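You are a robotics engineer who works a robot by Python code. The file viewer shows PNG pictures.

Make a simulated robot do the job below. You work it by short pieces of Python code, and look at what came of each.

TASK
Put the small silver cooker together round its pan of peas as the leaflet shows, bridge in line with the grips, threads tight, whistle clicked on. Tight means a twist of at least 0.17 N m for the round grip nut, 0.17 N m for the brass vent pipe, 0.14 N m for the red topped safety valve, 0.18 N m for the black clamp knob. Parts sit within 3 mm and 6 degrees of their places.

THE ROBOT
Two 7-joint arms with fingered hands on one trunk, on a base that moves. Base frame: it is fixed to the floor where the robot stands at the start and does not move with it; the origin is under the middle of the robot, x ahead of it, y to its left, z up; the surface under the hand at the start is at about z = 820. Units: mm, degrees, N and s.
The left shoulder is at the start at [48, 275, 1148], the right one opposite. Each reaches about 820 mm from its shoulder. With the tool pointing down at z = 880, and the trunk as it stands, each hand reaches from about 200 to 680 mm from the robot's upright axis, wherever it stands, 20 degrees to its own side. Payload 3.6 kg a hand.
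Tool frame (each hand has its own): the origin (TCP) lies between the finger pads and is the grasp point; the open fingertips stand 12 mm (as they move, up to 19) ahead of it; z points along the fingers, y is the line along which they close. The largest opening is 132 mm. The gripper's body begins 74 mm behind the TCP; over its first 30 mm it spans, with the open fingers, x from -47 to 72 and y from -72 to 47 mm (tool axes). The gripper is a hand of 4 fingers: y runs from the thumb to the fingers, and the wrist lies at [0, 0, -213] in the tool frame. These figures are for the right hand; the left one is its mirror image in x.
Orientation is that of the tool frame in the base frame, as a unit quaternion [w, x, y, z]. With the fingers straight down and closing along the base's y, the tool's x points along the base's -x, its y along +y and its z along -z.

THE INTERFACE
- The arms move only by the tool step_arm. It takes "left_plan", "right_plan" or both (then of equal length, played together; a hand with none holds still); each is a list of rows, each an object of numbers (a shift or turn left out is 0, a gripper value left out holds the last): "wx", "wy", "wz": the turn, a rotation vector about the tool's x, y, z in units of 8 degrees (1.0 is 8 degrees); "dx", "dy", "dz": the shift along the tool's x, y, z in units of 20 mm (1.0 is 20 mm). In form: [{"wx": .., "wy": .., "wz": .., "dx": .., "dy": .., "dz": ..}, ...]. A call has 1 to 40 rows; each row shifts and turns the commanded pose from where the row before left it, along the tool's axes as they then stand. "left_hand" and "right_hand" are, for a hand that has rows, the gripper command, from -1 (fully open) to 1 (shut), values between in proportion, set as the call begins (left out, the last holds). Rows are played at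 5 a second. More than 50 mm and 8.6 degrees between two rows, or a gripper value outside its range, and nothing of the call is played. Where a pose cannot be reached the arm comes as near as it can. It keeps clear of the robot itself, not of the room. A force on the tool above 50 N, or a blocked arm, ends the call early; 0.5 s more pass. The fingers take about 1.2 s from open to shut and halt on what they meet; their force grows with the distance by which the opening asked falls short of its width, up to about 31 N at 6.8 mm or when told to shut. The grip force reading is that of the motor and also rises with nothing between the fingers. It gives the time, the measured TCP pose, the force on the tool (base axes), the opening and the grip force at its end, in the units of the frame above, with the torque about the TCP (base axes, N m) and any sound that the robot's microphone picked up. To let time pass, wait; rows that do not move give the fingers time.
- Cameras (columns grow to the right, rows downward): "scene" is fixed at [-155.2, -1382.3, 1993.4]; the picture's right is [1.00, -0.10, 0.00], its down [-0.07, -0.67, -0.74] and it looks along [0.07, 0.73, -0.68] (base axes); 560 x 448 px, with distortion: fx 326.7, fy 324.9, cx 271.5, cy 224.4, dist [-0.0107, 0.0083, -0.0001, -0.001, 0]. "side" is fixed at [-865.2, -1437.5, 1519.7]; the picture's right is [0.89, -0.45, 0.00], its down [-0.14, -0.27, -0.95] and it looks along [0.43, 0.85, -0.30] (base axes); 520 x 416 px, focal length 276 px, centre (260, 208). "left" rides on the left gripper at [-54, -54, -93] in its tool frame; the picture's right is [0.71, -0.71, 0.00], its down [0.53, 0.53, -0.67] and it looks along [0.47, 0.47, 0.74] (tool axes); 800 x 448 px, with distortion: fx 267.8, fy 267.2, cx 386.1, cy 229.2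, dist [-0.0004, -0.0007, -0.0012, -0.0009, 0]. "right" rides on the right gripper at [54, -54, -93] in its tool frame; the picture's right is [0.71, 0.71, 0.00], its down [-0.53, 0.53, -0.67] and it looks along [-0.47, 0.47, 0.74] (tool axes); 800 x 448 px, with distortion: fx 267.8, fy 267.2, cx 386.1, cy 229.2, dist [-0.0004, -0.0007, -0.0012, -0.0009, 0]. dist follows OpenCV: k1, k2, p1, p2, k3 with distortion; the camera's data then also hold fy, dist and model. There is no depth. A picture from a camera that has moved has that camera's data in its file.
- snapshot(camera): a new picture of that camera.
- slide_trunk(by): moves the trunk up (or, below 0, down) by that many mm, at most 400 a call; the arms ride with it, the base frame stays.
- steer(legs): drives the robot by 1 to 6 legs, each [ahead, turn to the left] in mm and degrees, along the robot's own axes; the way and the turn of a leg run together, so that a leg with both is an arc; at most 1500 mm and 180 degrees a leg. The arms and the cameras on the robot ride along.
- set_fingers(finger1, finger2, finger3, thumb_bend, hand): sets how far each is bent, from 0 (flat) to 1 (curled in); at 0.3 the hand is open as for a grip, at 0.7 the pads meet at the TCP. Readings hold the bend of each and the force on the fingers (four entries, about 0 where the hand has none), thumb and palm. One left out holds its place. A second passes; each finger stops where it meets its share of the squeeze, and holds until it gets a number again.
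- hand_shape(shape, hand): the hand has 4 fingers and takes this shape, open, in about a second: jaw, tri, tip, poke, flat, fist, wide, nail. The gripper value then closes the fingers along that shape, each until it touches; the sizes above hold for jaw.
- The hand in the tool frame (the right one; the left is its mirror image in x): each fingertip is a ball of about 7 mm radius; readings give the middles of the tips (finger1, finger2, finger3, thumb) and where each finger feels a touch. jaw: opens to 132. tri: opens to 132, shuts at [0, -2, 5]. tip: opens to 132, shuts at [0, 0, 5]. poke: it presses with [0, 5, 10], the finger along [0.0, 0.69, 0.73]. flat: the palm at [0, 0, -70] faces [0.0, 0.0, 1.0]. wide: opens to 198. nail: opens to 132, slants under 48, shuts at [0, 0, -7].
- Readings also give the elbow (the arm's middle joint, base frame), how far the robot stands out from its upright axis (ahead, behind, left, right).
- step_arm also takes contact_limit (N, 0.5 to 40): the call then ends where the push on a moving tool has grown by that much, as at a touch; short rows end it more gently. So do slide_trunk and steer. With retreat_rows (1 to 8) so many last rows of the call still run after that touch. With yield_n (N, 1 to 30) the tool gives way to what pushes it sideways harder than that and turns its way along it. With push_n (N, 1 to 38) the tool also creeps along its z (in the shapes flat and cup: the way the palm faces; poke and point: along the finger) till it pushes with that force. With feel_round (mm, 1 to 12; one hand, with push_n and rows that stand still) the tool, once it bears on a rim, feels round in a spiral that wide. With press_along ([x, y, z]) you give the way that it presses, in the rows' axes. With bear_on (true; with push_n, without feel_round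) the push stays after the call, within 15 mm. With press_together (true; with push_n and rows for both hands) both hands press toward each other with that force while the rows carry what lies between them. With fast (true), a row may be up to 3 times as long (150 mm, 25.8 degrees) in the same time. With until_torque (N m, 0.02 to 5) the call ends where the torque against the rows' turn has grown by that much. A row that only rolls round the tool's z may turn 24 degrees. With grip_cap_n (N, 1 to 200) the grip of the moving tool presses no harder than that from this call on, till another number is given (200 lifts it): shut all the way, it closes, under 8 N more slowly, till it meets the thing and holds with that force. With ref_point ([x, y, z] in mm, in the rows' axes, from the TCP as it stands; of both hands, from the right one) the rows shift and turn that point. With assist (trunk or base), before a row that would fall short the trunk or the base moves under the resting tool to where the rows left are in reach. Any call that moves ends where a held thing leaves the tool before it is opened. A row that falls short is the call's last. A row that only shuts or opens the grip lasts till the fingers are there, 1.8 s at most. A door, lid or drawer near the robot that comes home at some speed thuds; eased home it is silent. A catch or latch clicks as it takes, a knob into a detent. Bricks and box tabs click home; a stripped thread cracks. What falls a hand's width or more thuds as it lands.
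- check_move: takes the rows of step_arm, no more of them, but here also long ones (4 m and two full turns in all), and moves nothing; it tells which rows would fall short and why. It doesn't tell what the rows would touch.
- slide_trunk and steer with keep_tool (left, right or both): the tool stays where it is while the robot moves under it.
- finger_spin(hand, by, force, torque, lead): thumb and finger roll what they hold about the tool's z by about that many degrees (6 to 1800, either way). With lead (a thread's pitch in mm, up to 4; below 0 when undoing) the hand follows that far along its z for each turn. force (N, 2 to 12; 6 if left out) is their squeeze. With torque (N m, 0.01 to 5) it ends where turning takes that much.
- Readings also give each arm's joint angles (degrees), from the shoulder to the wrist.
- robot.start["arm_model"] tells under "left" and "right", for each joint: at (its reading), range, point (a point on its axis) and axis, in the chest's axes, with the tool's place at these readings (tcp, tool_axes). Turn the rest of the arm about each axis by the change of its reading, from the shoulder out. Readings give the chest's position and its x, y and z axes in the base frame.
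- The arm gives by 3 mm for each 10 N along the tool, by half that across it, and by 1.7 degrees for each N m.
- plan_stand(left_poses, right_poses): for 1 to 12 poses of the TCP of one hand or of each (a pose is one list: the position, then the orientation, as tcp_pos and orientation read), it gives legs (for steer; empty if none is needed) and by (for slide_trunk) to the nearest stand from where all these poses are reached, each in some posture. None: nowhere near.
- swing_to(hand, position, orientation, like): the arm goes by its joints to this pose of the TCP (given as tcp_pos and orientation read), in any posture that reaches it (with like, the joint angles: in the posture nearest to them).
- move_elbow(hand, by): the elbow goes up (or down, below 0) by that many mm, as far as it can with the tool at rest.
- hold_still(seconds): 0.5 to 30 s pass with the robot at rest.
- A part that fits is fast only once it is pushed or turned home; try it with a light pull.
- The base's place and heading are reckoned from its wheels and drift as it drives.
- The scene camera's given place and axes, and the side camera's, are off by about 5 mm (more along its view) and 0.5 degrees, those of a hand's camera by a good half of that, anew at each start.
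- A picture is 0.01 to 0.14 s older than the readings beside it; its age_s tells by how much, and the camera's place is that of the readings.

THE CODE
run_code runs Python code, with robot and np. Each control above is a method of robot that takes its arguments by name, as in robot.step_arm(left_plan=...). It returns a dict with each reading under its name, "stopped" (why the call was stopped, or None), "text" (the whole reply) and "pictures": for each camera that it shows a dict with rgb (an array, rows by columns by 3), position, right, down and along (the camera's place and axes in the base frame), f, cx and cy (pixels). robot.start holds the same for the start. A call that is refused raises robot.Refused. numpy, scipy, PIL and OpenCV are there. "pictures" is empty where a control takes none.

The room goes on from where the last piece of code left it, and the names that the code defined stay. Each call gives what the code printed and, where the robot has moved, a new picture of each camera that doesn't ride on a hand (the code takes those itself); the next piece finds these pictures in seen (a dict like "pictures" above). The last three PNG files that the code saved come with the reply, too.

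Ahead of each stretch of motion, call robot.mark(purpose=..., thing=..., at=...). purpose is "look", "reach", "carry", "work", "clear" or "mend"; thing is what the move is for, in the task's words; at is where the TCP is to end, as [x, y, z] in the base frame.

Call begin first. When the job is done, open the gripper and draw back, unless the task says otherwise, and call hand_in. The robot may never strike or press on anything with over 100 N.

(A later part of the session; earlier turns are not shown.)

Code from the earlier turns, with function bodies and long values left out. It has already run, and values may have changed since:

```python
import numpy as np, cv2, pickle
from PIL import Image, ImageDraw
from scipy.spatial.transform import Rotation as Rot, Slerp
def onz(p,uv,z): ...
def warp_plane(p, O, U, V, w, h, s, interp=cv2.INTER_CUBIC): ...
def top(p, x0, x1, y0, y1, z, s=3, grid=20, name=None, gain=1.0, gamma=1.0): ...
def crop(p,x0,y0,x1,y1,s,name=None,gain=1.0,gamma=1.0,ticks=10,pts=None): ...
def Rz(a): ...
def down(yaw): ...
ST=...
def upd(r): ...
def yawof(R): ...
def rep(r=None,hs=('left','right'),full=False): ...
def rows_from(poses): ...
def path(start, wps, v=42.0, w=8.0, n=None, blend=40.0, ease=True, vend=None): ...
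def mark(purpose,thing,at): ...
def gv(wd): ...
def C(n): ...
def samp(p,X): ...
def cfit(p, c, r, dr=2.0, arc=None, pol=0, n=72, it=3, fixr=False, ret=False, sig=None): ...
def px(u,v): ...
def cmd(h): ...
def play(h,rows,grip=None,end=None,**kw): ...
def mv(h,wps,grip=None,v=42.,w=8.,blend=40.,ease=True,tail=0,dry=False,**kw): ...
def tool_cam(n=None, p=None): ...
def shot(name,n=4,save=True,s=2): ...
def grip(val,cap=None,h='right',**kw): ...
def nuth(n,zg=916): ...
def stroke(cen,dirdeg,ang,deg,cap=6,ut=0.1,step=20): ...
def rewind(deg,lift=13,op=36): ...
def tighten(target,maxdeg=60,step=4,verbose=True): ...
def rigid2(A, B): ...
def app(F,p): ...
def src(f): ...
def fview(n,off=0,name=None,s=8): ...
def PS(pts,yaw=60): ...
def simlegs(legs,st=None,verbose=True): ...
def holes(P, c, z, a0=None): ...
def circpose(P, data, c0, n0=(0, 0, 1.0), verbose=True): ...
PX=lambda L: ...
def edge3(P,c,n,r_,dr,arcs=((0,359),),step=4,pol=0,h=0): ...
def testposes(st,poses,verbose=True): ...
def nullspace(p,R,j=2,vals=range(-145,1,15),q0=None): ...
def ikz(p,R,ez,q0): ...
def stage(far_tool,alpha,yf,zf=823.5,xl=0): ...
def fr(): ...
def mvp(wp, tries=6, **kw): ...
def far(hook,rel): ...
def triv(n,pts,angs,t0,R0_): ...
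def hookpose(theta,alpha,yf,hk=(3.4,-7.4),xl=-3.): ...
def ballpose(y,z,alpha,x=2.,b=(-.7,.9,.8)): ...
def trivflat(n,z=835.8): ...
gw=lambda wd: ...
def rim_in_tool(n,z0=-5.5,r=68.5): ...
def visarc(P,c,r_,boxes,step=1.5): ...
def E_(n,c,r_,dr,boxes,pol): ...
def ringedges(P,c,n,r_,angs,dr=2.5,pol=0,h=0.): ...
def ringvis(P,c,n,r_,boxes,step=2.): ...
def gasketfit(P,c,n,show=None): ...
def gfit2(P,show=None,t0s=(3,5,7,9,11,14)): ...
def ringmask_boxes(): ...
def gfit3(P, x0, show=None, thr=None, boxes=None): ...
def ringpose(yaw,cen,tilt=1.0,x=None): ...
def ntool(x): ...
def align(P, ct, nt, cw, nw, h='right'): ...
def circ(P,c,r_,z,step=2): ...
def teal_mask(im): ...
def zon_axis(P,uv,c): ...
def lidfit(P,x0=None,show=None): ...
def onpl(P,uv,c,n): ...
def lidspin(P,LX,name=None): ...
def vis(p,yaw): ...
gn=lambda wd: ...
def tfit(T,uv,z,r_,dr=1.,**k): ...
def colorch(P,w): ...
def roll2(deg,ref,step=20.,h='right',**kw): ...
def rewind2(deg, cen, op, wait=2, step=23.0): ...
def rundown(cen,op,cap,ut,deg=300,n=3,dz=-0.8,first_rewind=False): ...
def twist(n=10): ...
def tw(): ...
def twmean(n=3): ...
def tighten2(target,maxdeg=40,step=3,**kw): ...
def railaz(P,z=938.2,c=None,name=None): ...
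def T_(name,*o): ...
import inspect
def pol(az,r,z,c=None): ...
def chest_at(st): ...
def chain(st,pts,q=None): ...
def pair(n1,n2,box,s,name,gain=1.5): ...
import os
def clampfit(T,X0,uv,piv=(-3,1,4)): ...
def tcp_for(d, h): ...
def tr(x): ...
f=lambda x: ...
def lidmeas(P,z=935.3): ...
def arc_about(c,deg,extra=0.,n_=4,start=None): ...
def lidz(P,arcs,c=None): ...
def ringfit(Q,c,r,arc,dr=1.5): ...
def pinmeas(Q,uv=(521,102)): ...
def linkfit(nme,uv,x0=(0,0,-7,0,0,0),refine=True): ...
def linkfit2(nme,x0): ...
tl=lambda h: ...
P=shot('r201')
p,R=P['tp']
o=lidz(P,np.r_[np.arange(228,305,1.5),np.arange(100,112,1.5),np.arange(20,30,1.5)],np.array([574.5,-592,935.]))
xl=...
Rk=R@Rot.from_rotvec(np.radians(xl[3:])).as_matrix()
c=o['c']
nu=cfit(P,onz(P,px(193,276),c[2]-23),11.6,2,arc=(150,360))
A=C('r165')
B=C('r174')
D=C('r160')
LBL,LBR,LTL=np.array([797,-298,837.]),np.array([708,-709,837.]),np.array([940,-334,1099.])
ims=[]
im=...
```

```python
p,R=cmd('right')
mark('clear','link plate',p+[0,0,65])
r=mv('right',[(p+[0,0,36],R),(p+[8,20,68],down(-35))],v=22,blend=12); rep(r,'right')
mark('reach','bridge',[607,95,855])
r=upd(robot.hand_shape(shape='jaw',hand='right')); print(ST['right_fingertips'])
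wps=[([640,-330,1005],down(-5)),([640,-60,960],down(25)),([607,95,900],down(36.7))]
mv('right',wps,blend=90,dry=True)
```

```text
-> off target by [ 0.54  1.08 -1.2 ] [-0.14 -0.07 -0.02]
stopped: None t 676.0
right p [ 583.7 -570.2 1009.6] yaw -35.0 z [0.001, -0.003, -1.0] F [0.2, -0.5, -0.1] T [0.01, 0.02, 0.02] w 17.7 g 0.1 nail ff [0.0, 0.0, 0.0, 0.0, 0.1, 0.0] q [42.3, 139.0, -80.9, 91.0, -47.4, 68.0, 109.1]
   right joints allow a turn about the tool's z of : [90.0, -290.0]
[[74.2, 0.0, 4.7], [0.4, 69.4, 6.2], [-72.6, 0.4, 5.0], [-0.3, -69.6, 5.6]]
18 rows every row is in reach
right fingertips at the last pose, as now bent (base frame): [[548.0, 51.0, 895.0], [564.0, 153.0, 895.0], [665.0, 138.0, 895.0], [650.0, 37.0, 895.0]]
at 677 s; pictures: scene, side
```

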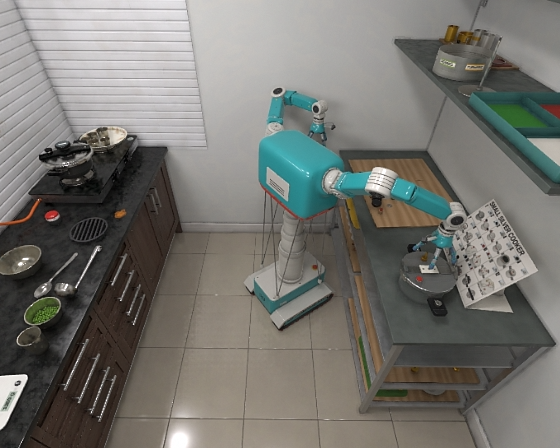

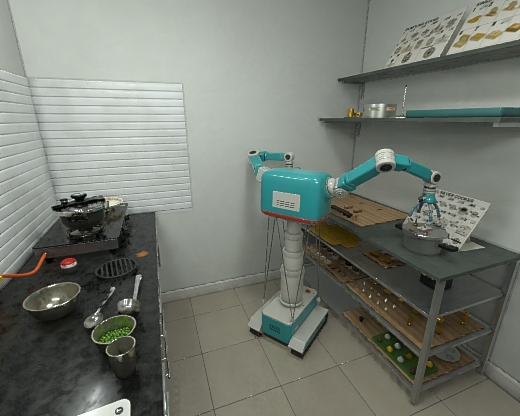

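```python
P=shot('r202')
r=mv('right',wps,blend=90,grip=gv(102)); rep(r,'right'); print(ST['right_fingertips'])
P=shot('r203')
```

```text
-> off target by [-1.1 -1.1 -1.1] [-0.14  0.07 -0.23]
stopped: None t 681.3
right p [605.9  93.9 898.9] yaw 36.5 z [-0.001, -0.003, -1.0] F [0.1, 0.4, -1.0] T [0.01, 0.0, 0.0] w 99.4 g 0.1 jaw ff [0.0, 0.0, 0.0, 0.0, 0.0, 0.0] q [71.5, 39.6, -58.6, 96.2, -100.7, 98.4, 148.3]
   right joints allow a turn about the tool's z of : [30.0, -320.0]
[[57.7, -0.3, 5.4], [0.1, 57.3, 4.6], [-58.1, 0.1, 5.7], [-0.1, -57.2, 4.9]]
at 681 s; pictures: scene, side, r202.png, r203.png
```

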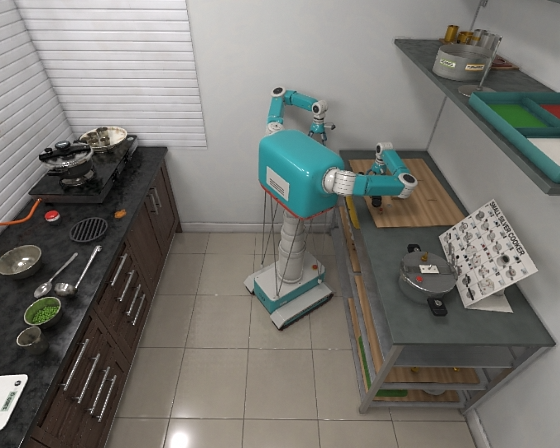

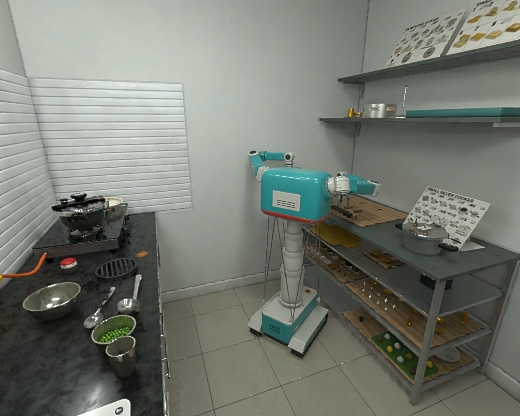

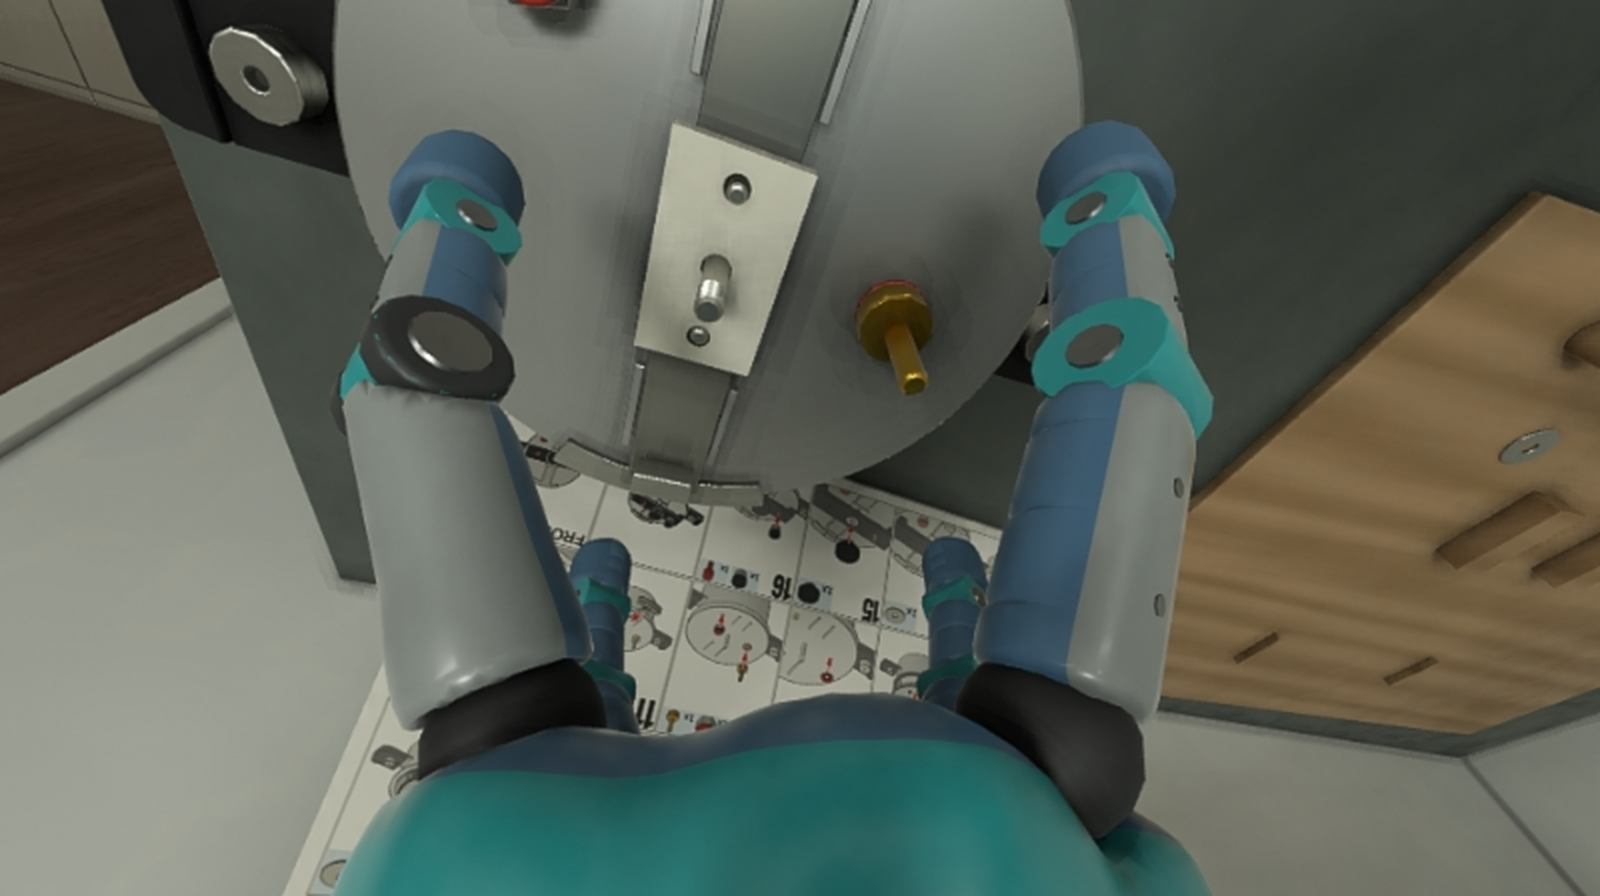

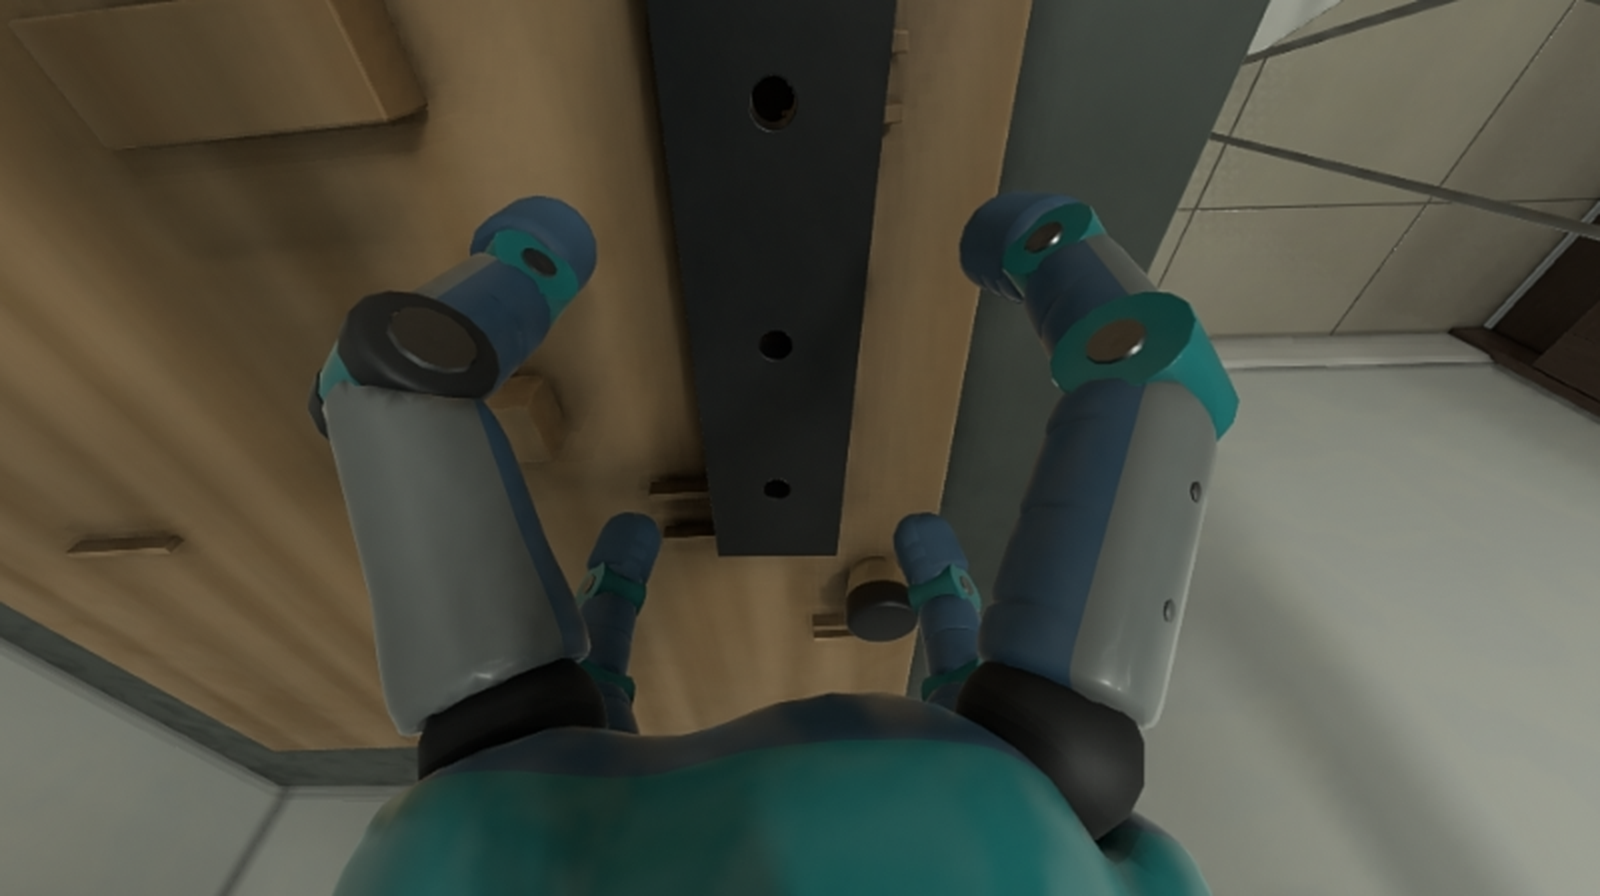

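```python
P=C('r203'); print(P['tp'][0],cmd('right')[0])
HU=[px(773,102),px(775,345),px(777,489)]
for z in (853,855,857):
    H=[cfit(P,onz(P,q_,z),5,1.5,pol=1) for q_ in HU]
    K=[onz(P,px(*q_),z) for q_ in [(719,556),(837,555),(650,0),(897,0)]]
    print(z,[(h['c'][:2].round(1).tolist(),round(h['r'],2)) for h in H],[np.linalg.norm(H[i]['c']-H[i+1]['c']).round(2) for i in (0,1)],np.degrees(np.arctan2(*(H[2]['c']-H[0]['c'])[[1,0]])).round(2),np.linalg.norm(K[0]-K[1]).round(1),np.linalg.norm((K[0]+K[1])/2-H[1]['c']).round(1))
Q=C('r174'); crop(Q,590,0,720,125,9,name='a.png',gain=2.6)
Q=C('r173'); crop(Q,690,0,800,110,9,name='b.png',gain=2.6)
```

```text
[605.95  94.5  898.66] [607.  95. 900.]
853 [([598.2, 37.2], 5.0), ([606.5, 96.5], 4.82), ([614.9, 156.0], 4.88)] [np.float64(59.9), np.float64(60.05)] 81.97 49.4 99.5
855 [([598.1, 36.9], 4.92), ([606.3, 95.4], 4.75), ([614.6, 154.0], 4.81)] [np.float64(59.05), np.float64(59.19)] 81.97 48.7 98.1
857 [([598.1, 36.6], 4.85), ([606.1, 94.3], 4.68), ([614.4, 152.0], 4.74)] [np.float64(58.19), np.float64(58.34)] 81.97 48.0 96.7
at 681 s; pictures: a.png, b.png
```

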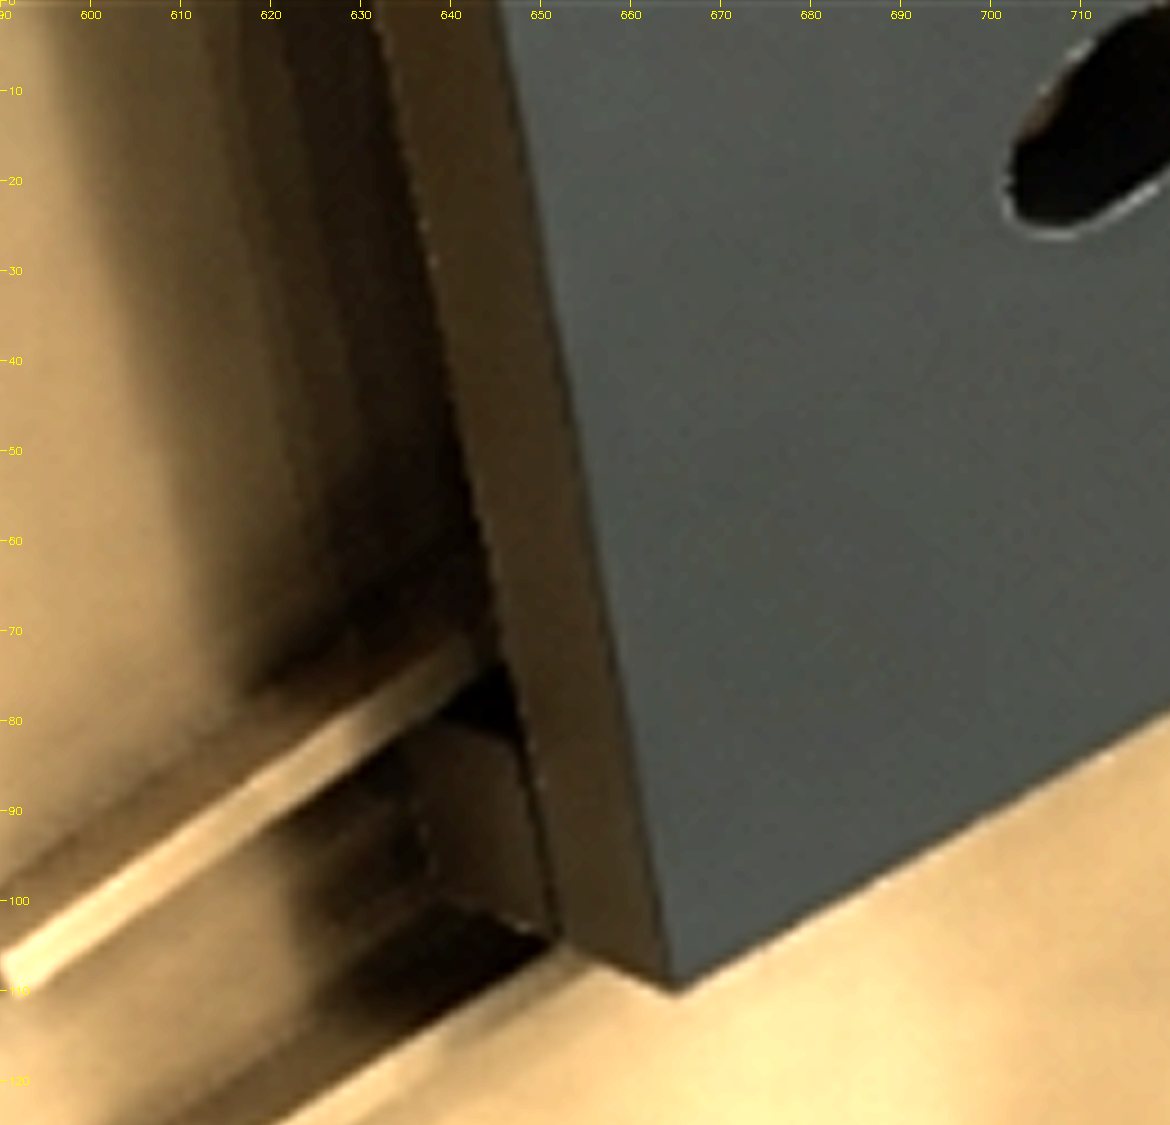

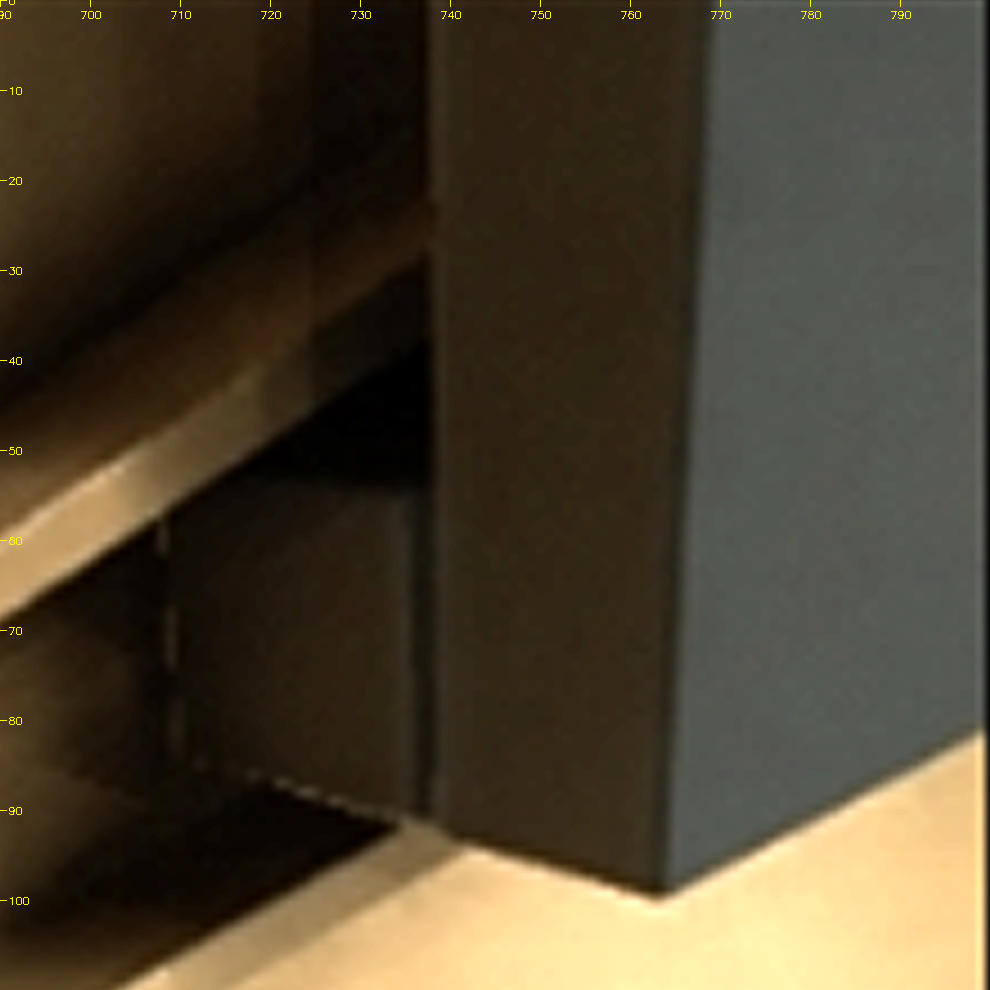

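```python
Q=C('r173'); b=onz(Q,(763,99.5),853); print('plate bottom',zon_axis(Q,(738,92),b),'foot',zon_axis(Q,(709.5,84),b))
off=cmd('right')[0]-P['tp'][0]
t=np.array([606.5,96.5,852.3])+off; Rb=down(37.2)
mark('reach','bridge',t-off)
r=mv('right',[(t+[0,0,20],Rb),(t,Rb)],v=14,blend=8); rep(r,'right')
if not r['stopped'] and max(ST['right_finger forces'])<.4:
    r=grip(1,14)
P=shot('r204'); print(P['tp'][0])
```

```text
plate bottom (np.float64(843.3), np.float64(0.17)) foot (np.float64(830.4), np.float64(0.21))
   -> off target by [ 0.35 -0.4   0.66] [-0.25  0.04 -0.37]
stopped: None t 683.2
right p [607.9  96.6 854.3] yaw 36.8 z [-0.001, -0.004, -1.0] F [0.7, 0.2, -0.2] T [0.02, -0.01, 0.0] w 99.4 g 0.0 jaw ff [0.1, 0.0, 0.0, 0.1, 0.0, 0.0] q [68.1, 37.8, -61.4, 93.9, -104.8, 94.2, 146.3]
   right joints allow a turn about the tool's z of : [30.0, -320.0]
stopped: None t 685.1
right p [608.   96.7 854. ] yaw 36.8 z [-0.001, -0.004, -1.0] F [0.4, 0.2, -1.2] T [0.04, 0.02, 0.0] w 69.9 g 14.2 jaw ff [8.6, 9.3, 9.6, 0.0, 8.2, 0.1] q [68.1, 37.8, -61.5, 93.9, -104.8, 94.2, 146.3]
   left_mean force : [-0.16, -0.02, -0.07]
   right_mean force : [-0.04, 0.08, 0.05]
   right_touch : [[36.8, -3.1, 5.0], [-2.7, 36.6, 4.5], [-39.0, 2.6, 5.0], [3.8, -40.1, 4.7]]
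   right joints allow a turn about the tool's z of : [30.0, -320.0]
   tips [[39.8, 0.5, 5.6], [0.2, 40.5, 4.6], [-41.7, 0.6, 4.8], [0.6, -43.0, 4.8]]
[608.1   96.97 853.42]
at 685 s; pictures: scene, side, r204.png
```

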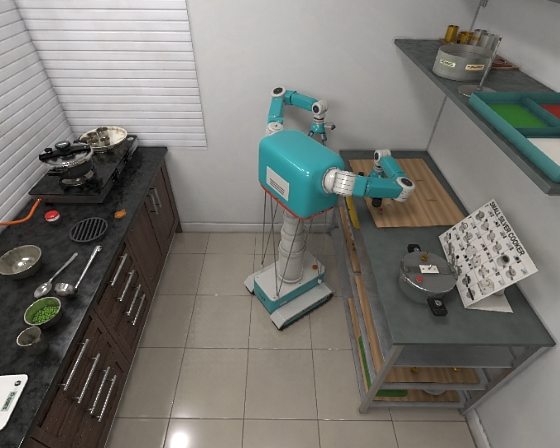

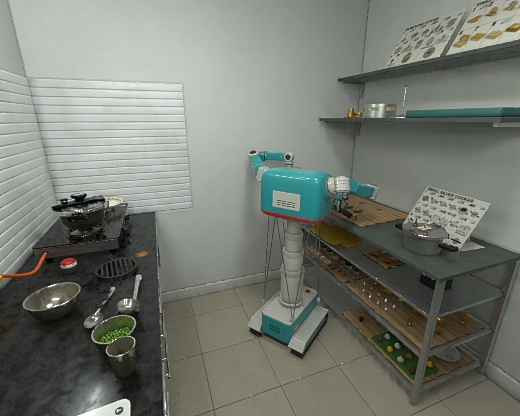

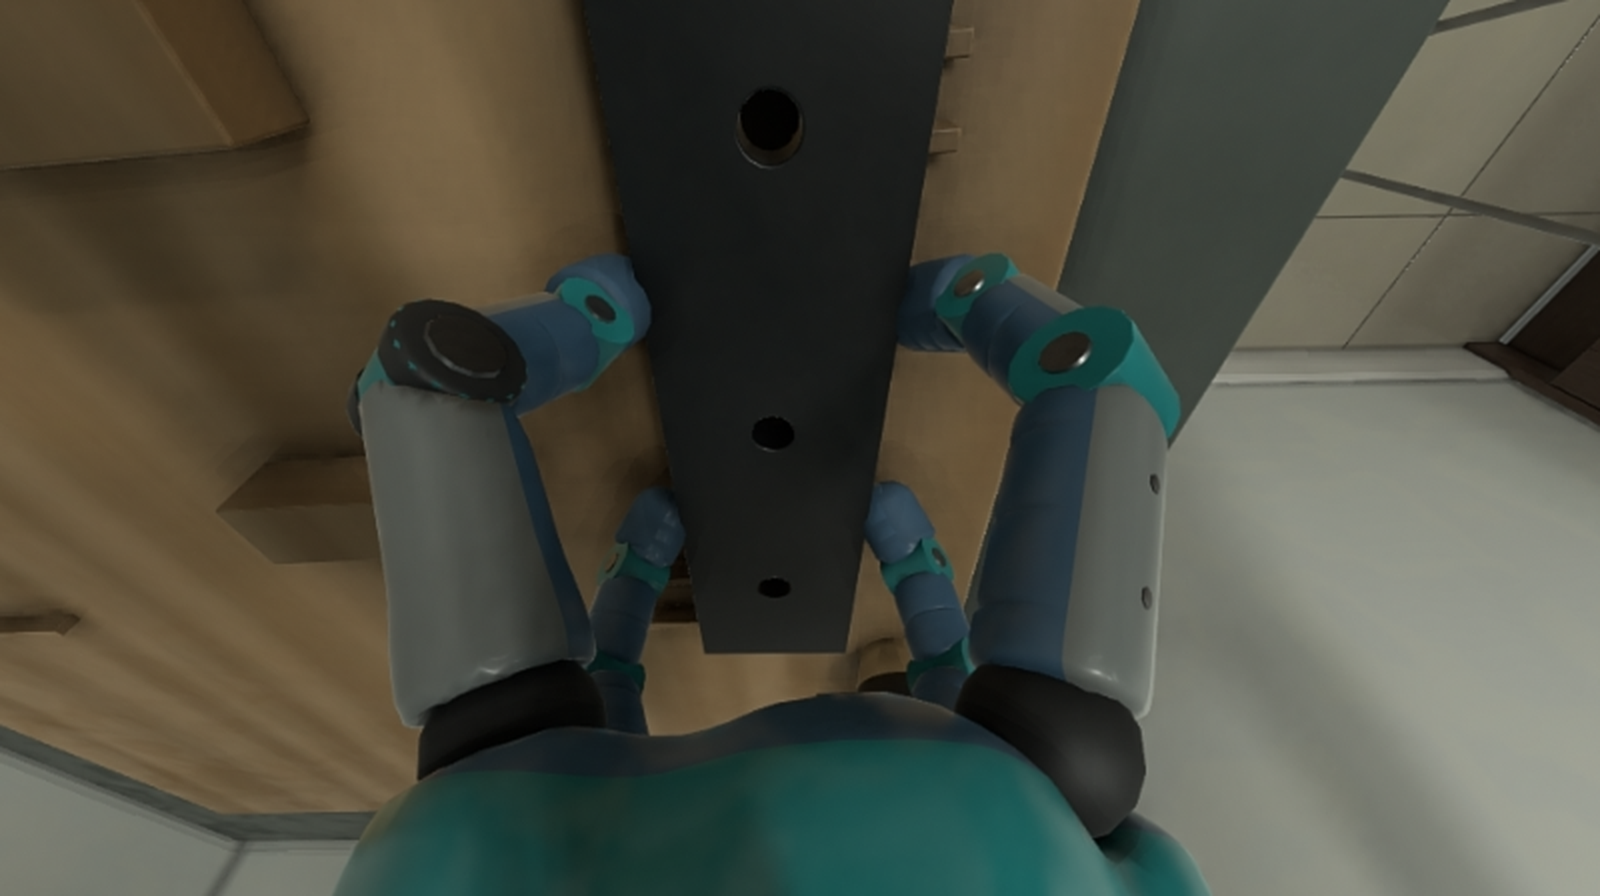

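```python
T=tool_cam('r204')
HB=[cfit(T,onz(T,px(*q_),0.5),4.9,1.5,pol=1) for q_ in [(770,126),(773,433),(774,587)]]
print([(h['c'].round(2).tolist(),round(h['r'],2)) for h in HB],[np.linalg.norm(HB[i]['c']-HB[i+1]['c']).round(2) for i in (0,1)])
Q=C('r120')
print([round(cfit(Q,c_,4.9,2.,pol=1)['r'],2) for c_ in ([599,30,853],[608,89,853],[617,148.5,853])])
Q=C('r122'); top(Q,570,650,0,190,853,s=7,grid=50,name='a.png',gain=2.0)
top(C('r120'),570,650,0,190,853,s=7,grid=50,name='b.png',gain=2.0)
```

```text
[([42.33, -44.0, 0.5], 5.03), ([0.01, -1.36, 0.5], 4.81), ([-42.78, 41.73, 0.5], 5.06)] [np.float64(60.08), np.float64(60.73)]
[5.13, 4.89, 5.04]
at 685 s; pictures: a.png, b.png
```

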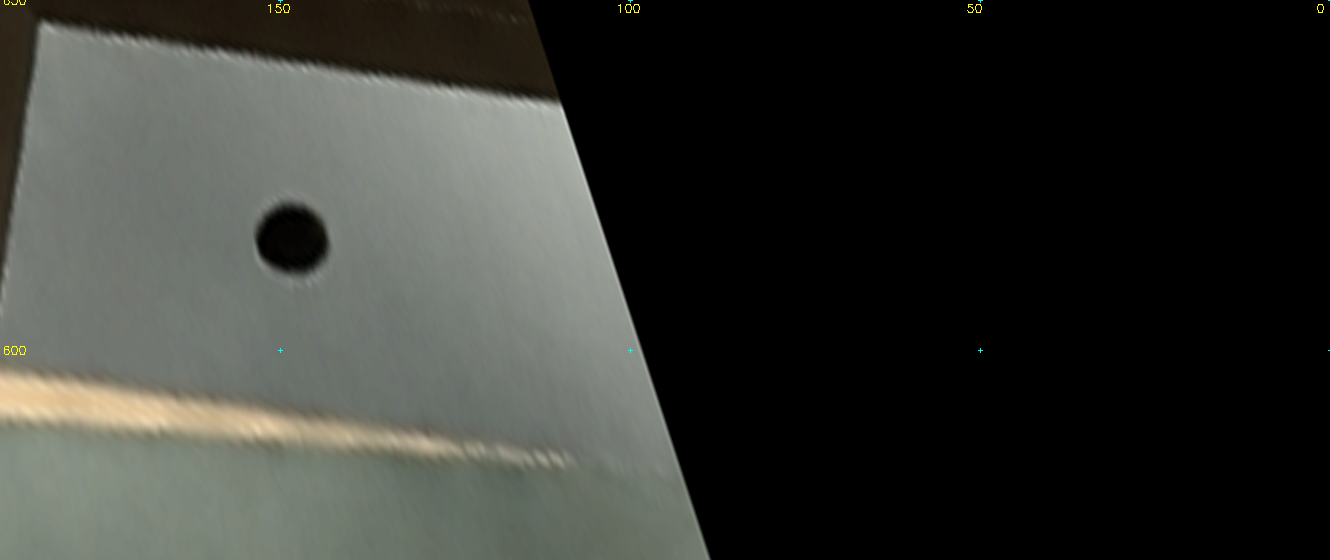

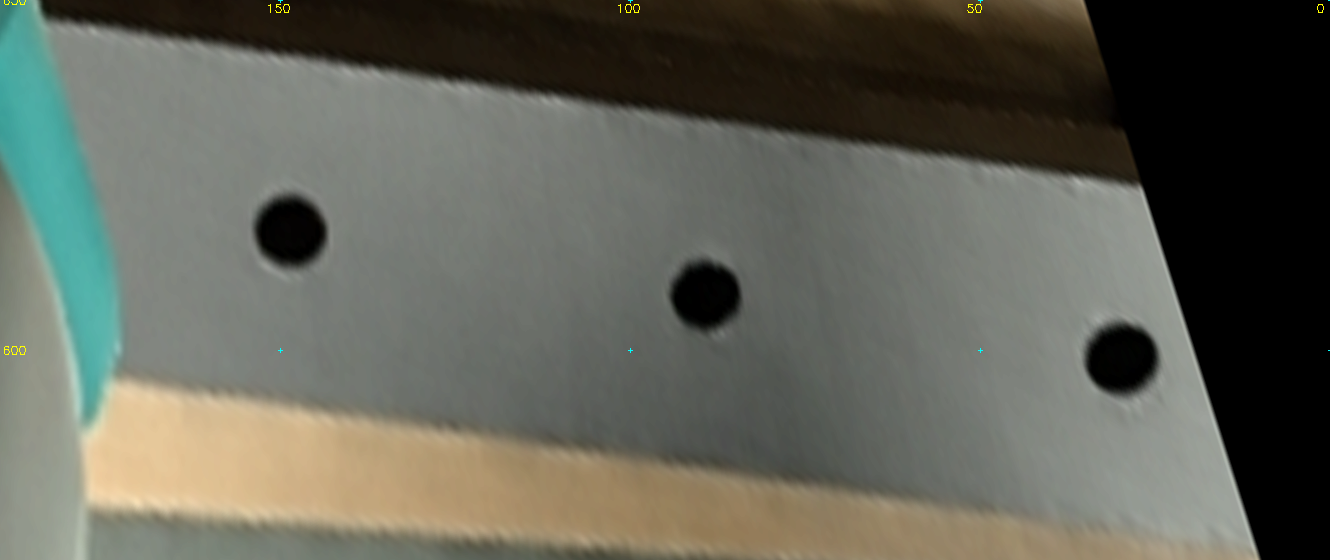

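```python
SC=np.array([574.3,-591.2,935.0])
p,R=cmd('right')
mark('carry','bridge',SC+[0,0,23])
wps=[(p+[0,0,60],R),([615,-150,1000],down(37)),([590,-440,1022],down(36.8)),([575,-590,1020],down(36.8)),([575,-590.5,1006],down(36.8))]
ps=path((p,R),[(p+[0,0,16],R)],v=9,ease=False)[:-1]+path((p+[0,0,16],R),wps,v=40,blend=[25,80,60,7])
print(robot.check_move(right_plan=rows_from(ps))['text'][:200])
```

```text
every row is in reach
right fingertips at the last pose, as now bent (base frame): [[543.0, -614.0, 1001.0], [551.0, -558.0, 1001.0], [608.0, -565.0, 1001.0], [601.0, -625.0, 1001.0]]
at 685 s; pictures: scene, side
```

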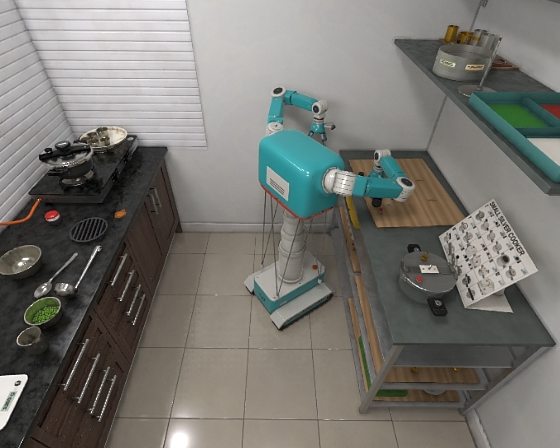

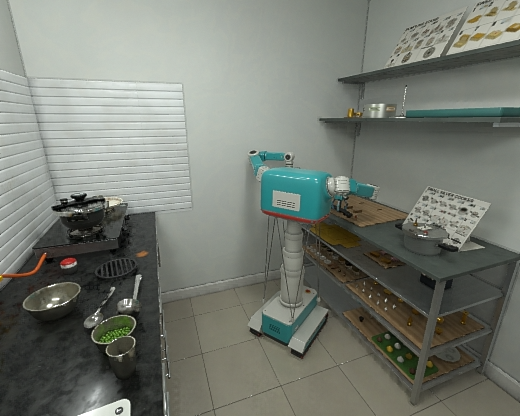

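```python
r=play('right',rows_from(ps),None,ps[-1]); rep(r,'right')
P=shot('r205'); print(P['tp'][0],cmd('right')[0])
```

```text
stopped: None t 690.2
right p [ 575.2 -591.3 1006.3] yaw 36.9 z [-0.001, 0.002, -1.0] F [0.2, 0.6, -1.2] T [0.01, 0.0, 0.02] w 69.0 g 14.0 jaw ff [12.9, 13.4, 13.7, 0.1, 12.7, 0.0] q [56.1, 138.2, -89.1, 88.1, -54.4, 72.5, 37.1]
   right_touch : [[35.9, -3.2, 5.1], [-3.5, 36.8, 4.3], [-38.4, 2.5, 5.2], [2.1, -39.9, 5.5]]
   right joints allow a turn about the tool's z of : [170.0, -210.0]
[ 575.8  -591.35 1005.88] [ 575.  -590.5 1006. ]
at 690 s; pictures: scene, side, r205.png
```

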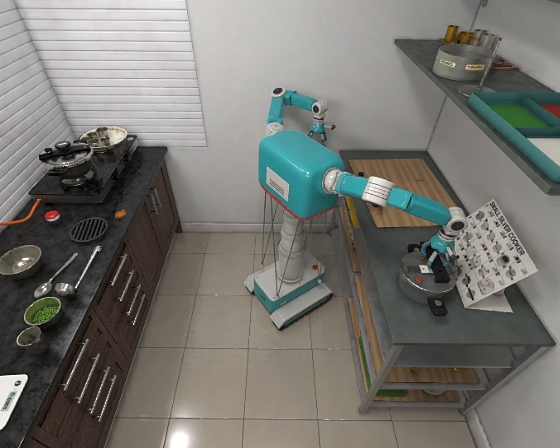

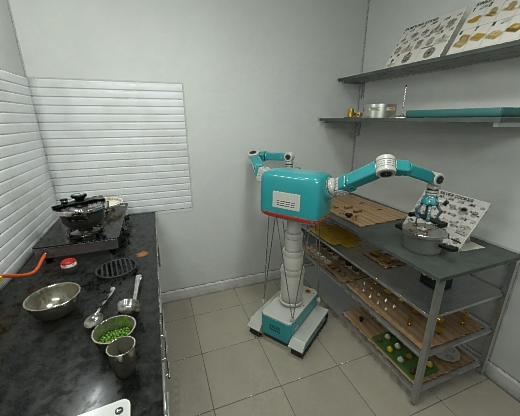

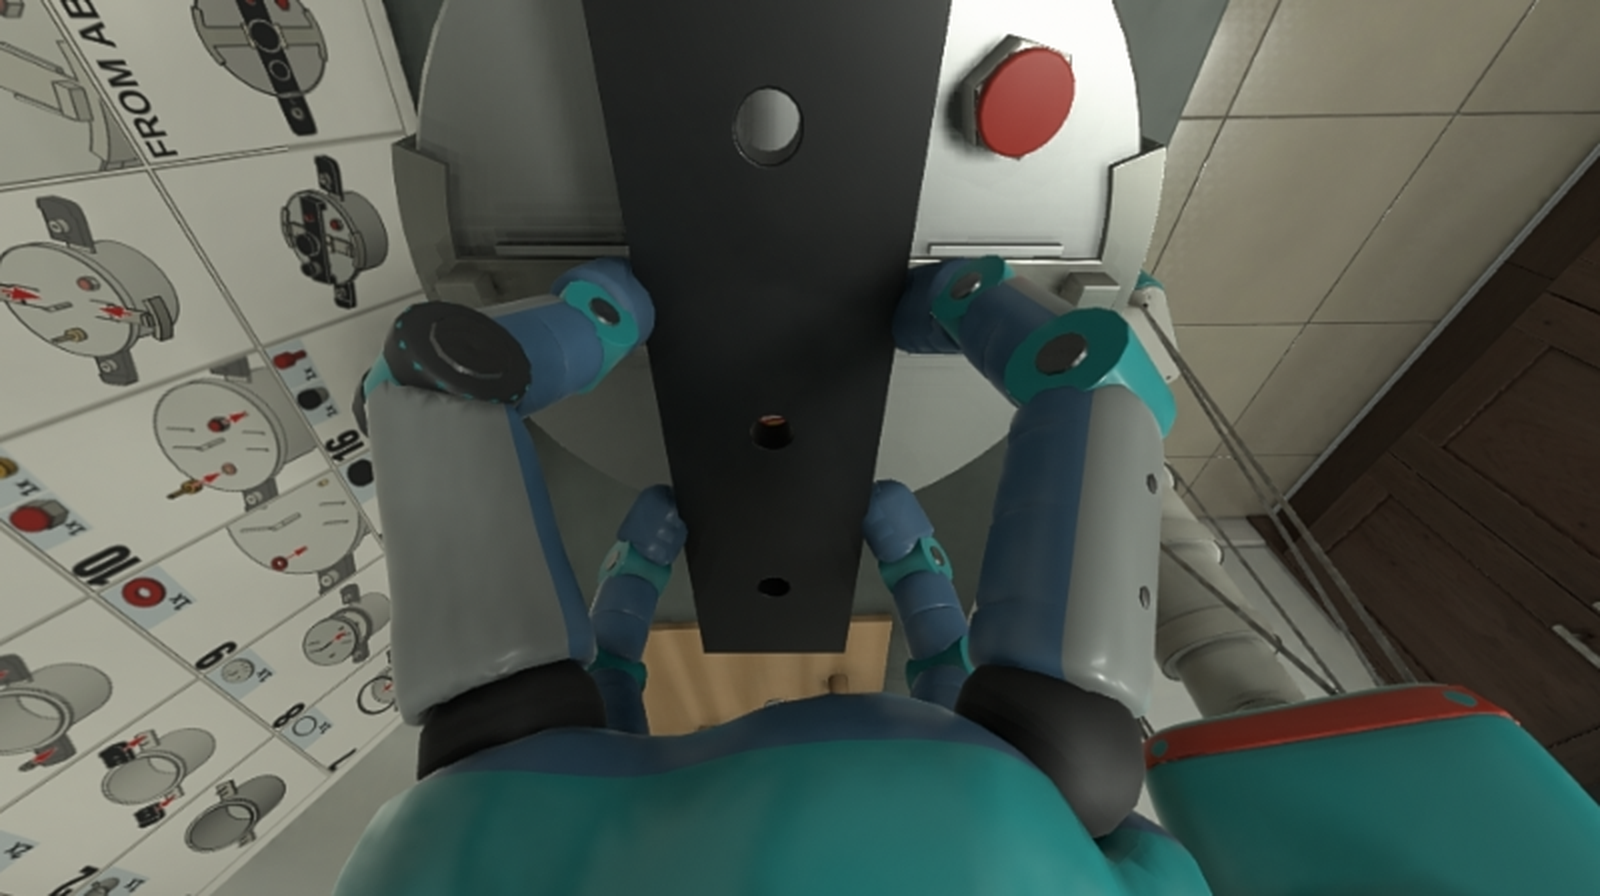

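```python
P=C('r205'); p,R=P['tp']
A3=np.r_[np.arange(203,222,1.),np.arange(303,322,1.),np.arange(34,54,1.),np.arange(108,128,1.)]
o=lidz(P,A3,np.array([574.5,-591.2,935.])); print(o); c=o['c']
crop(P,235,105,325,140,14,name='a.png',gain=1.4); crop(P,455,105,545,140,14,name='b.png',gain=1.0)
T=tool_cam('r205')
HB=[cfit(T,onz(T,px(*q_),0.5),r_,1.2,pol=0 if k==0 else 1) for k,(q_,r_) in enumerate([((769,126),5),((772.5,433),4.8),((773.5,587),5)])]
print([(h['c'].round(2).tolist(),round(h['r'],2)) for h in HB])
E=[onz(T,px(*q_),.5) for q_ in [(704,653),(845,653),(582,0),(952,0)]]; print(np.round(E,1).tolist(),(E[0]+E[1])/2,(E[2]+E[3])/2)
```

```text
{'c': array([ 575.5 , -591.65,  935.97]), 'r': 107.14764844878405, 'med': 0.05957280002299825, 'n': 36, 'uv': array([388.1 , 149.57])}
[([42.19, -44.34, 0.5], 5.0), ([-0.08, -1.17, 0.5], 4.61), ([-42.53, 41.29, 0.5], 4.85)]
[[-88.6, 52.4, 0.5], [-53.3, 87.7, 0.5], [35.3, -72.3, 0.5], [70.3, -37.2, 0.5]] [-70.97  70.05   0.5 ] [ 52.79 -54.76   0.5 ]
at 690 s; pictures: a.png, b.png
```

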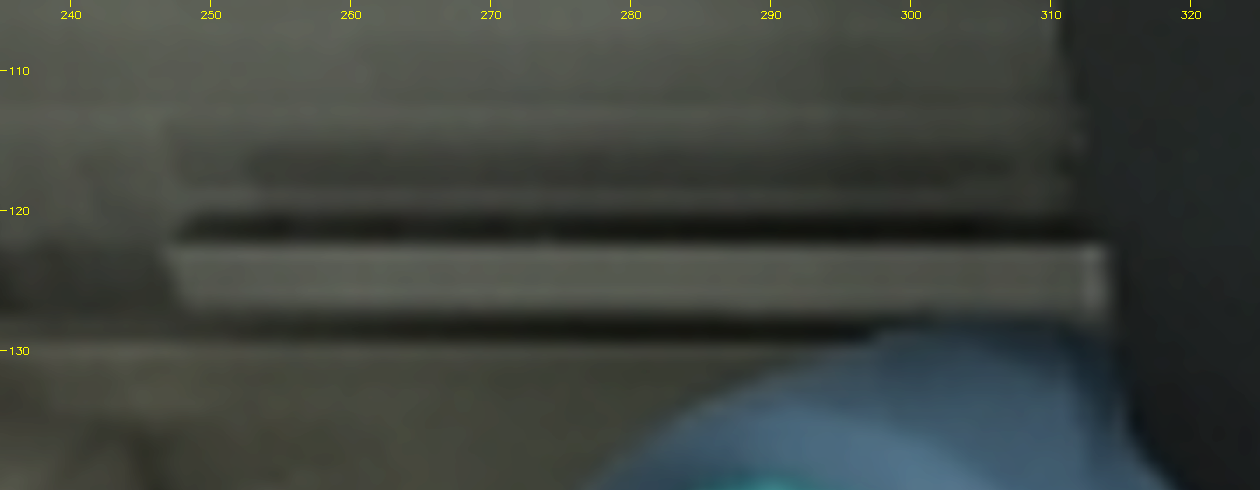

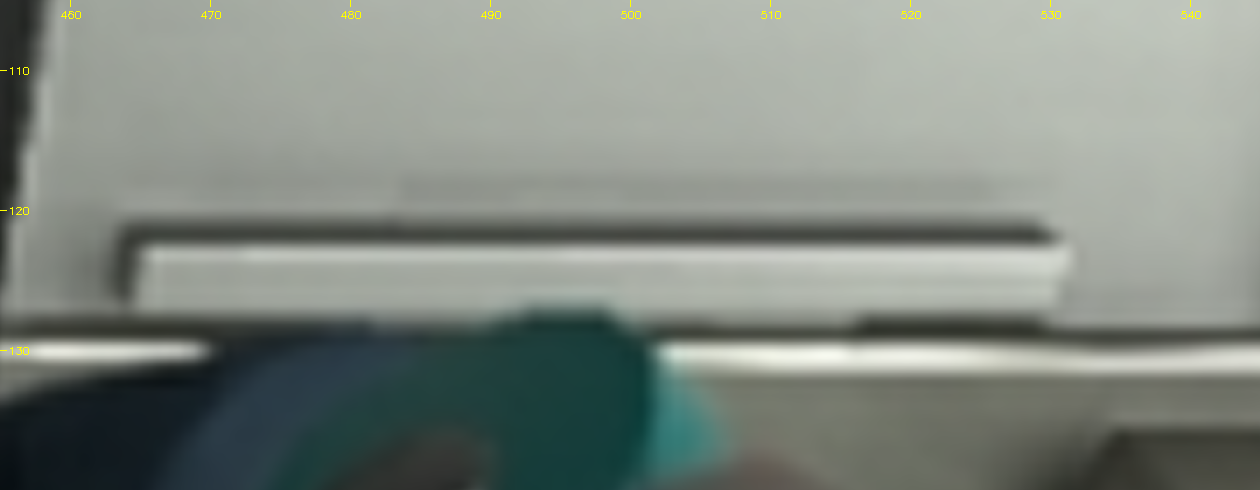

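```python
zc=c[2]+3
rl=[onz(P,q_,zc) for q_ in [(246.8,122.3),(314.2,122.3),(465,122.4),(531.6,122.4)]]; rl2=[onz(P,q_,zc) for q_ in [(248,127.4),(314,127.4),(464.5,127.6),(530.5,127.6)]]
az=np.degrees(np.arctan2(*(rl[0]-rl[3])[[1,0]])); print('guides az',az)
u=np.array([np.cos(np.radians(az)),np.sin(np.radians(az)),0]); n=np.array([-u[1],u[0],0])
f=lambda x:(round(float((x-c)@u),2),round(float((x-c)@n),2))
print([f(x) for x in rl],[f(x) for x in rl2])
HT=np.array([[42.2,-44.2,.5],[-0.1,-1.3,.5],[-42.5,41.4,.5]]); HW=p+HT@R.T; print([f(x) for x in HW],HW)
```

```text
guides az -8.179763932182249
[(84.13, -18.59), (44.03, -18.63), (-45.68, -18.6), (-85.36, -18.59)] [(84.47, -15.55), (44.7, -15.59), (-45.99, -15.5), (-85.82, -15.48)]
[(1.82, -60.76), (1.24, -0.51), (0.87, 59.66)] [[ 568.66 -652.05 1005.36]
 [ 576.66 -592.33 1005.38]
 [ 584.85 -532.72 1005.4 ]]
at 690 s; pictures: none, as the robot has not moved
```

```python
pc,Rc=cmd('right')
t=pc-u*1.85+n*.5; Rt=Rz(-.6)@Rc
r=mv('right',[(t+[0,0,-9],Rt),(t+[0,0,-13],Rt)],v=7,blend=3); rep(r,'right')
r=mv('right',[(t+[0,0,-48.5],Rt)],v=4,contact_limit=4,ease=False); rep(r,'right')
P=shot('r206'); print(P['tp'][0],cmd('right')[0])
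```

```text
-> off target by [-0.04 -0.86 -0.9 ] [-0.04  0.11 -0.09]
stopped: None t 691.1
right p [ 573.2 -590.6  992.1] yaw 36.1 z [-0.002, -0.001, -1.0] F [-0.5, 0.2, -1.4] T [0.06, -0.02, 0.0] w 68.9 g 13.6 jaw ff [13.2, 13.6, 13.8, 0.0, 13.0, 0.0] q [55.8, 138.1, -90.9, 89.7, -54.4, 69.8, 38.3]
   right_touch : [[35.8, -3.8, 4.8], [-3.4, 36.2, 5.2], [-39.3, 2.2, 5.4], [1.0, -39.5, 5.1]]
   right joints allow a turn about the tool's z of : [180.0, -210.0]
   -> off target by [-1.44  1.64  1.  ] [-0.04  0.11 -0.09]
stopped: None t 693.4
right p [ 571.8 -588.1  958.5] yaw 36.1 z [-0.002, -0.001, -1.0] F [0.6, -0.8, -0.8] T [-0.03, -0.02, 0.01] w 68.9 g 14.3 jaw ff [13.3, 13.9, 14.6, 0.0, 13.6, 0.0] q [55.4, 136.1, -95.3, 91.2, -54.2, 63.9, 38.3]
   right_touch : [[36.2, -3.1, 5.4], [-2.5, 35.8, 4.8], [-38.3, 1.4, 5.7], [2.2, -39.8, 4.5]]
   right joints allow a turn about the tool's z of : [180.0, -220.0]
[ 572.17 -588.75  958.45] [ 573.24 -589.74  957.5 ]
at 693 s; pictures: scene, side, r206.png
```

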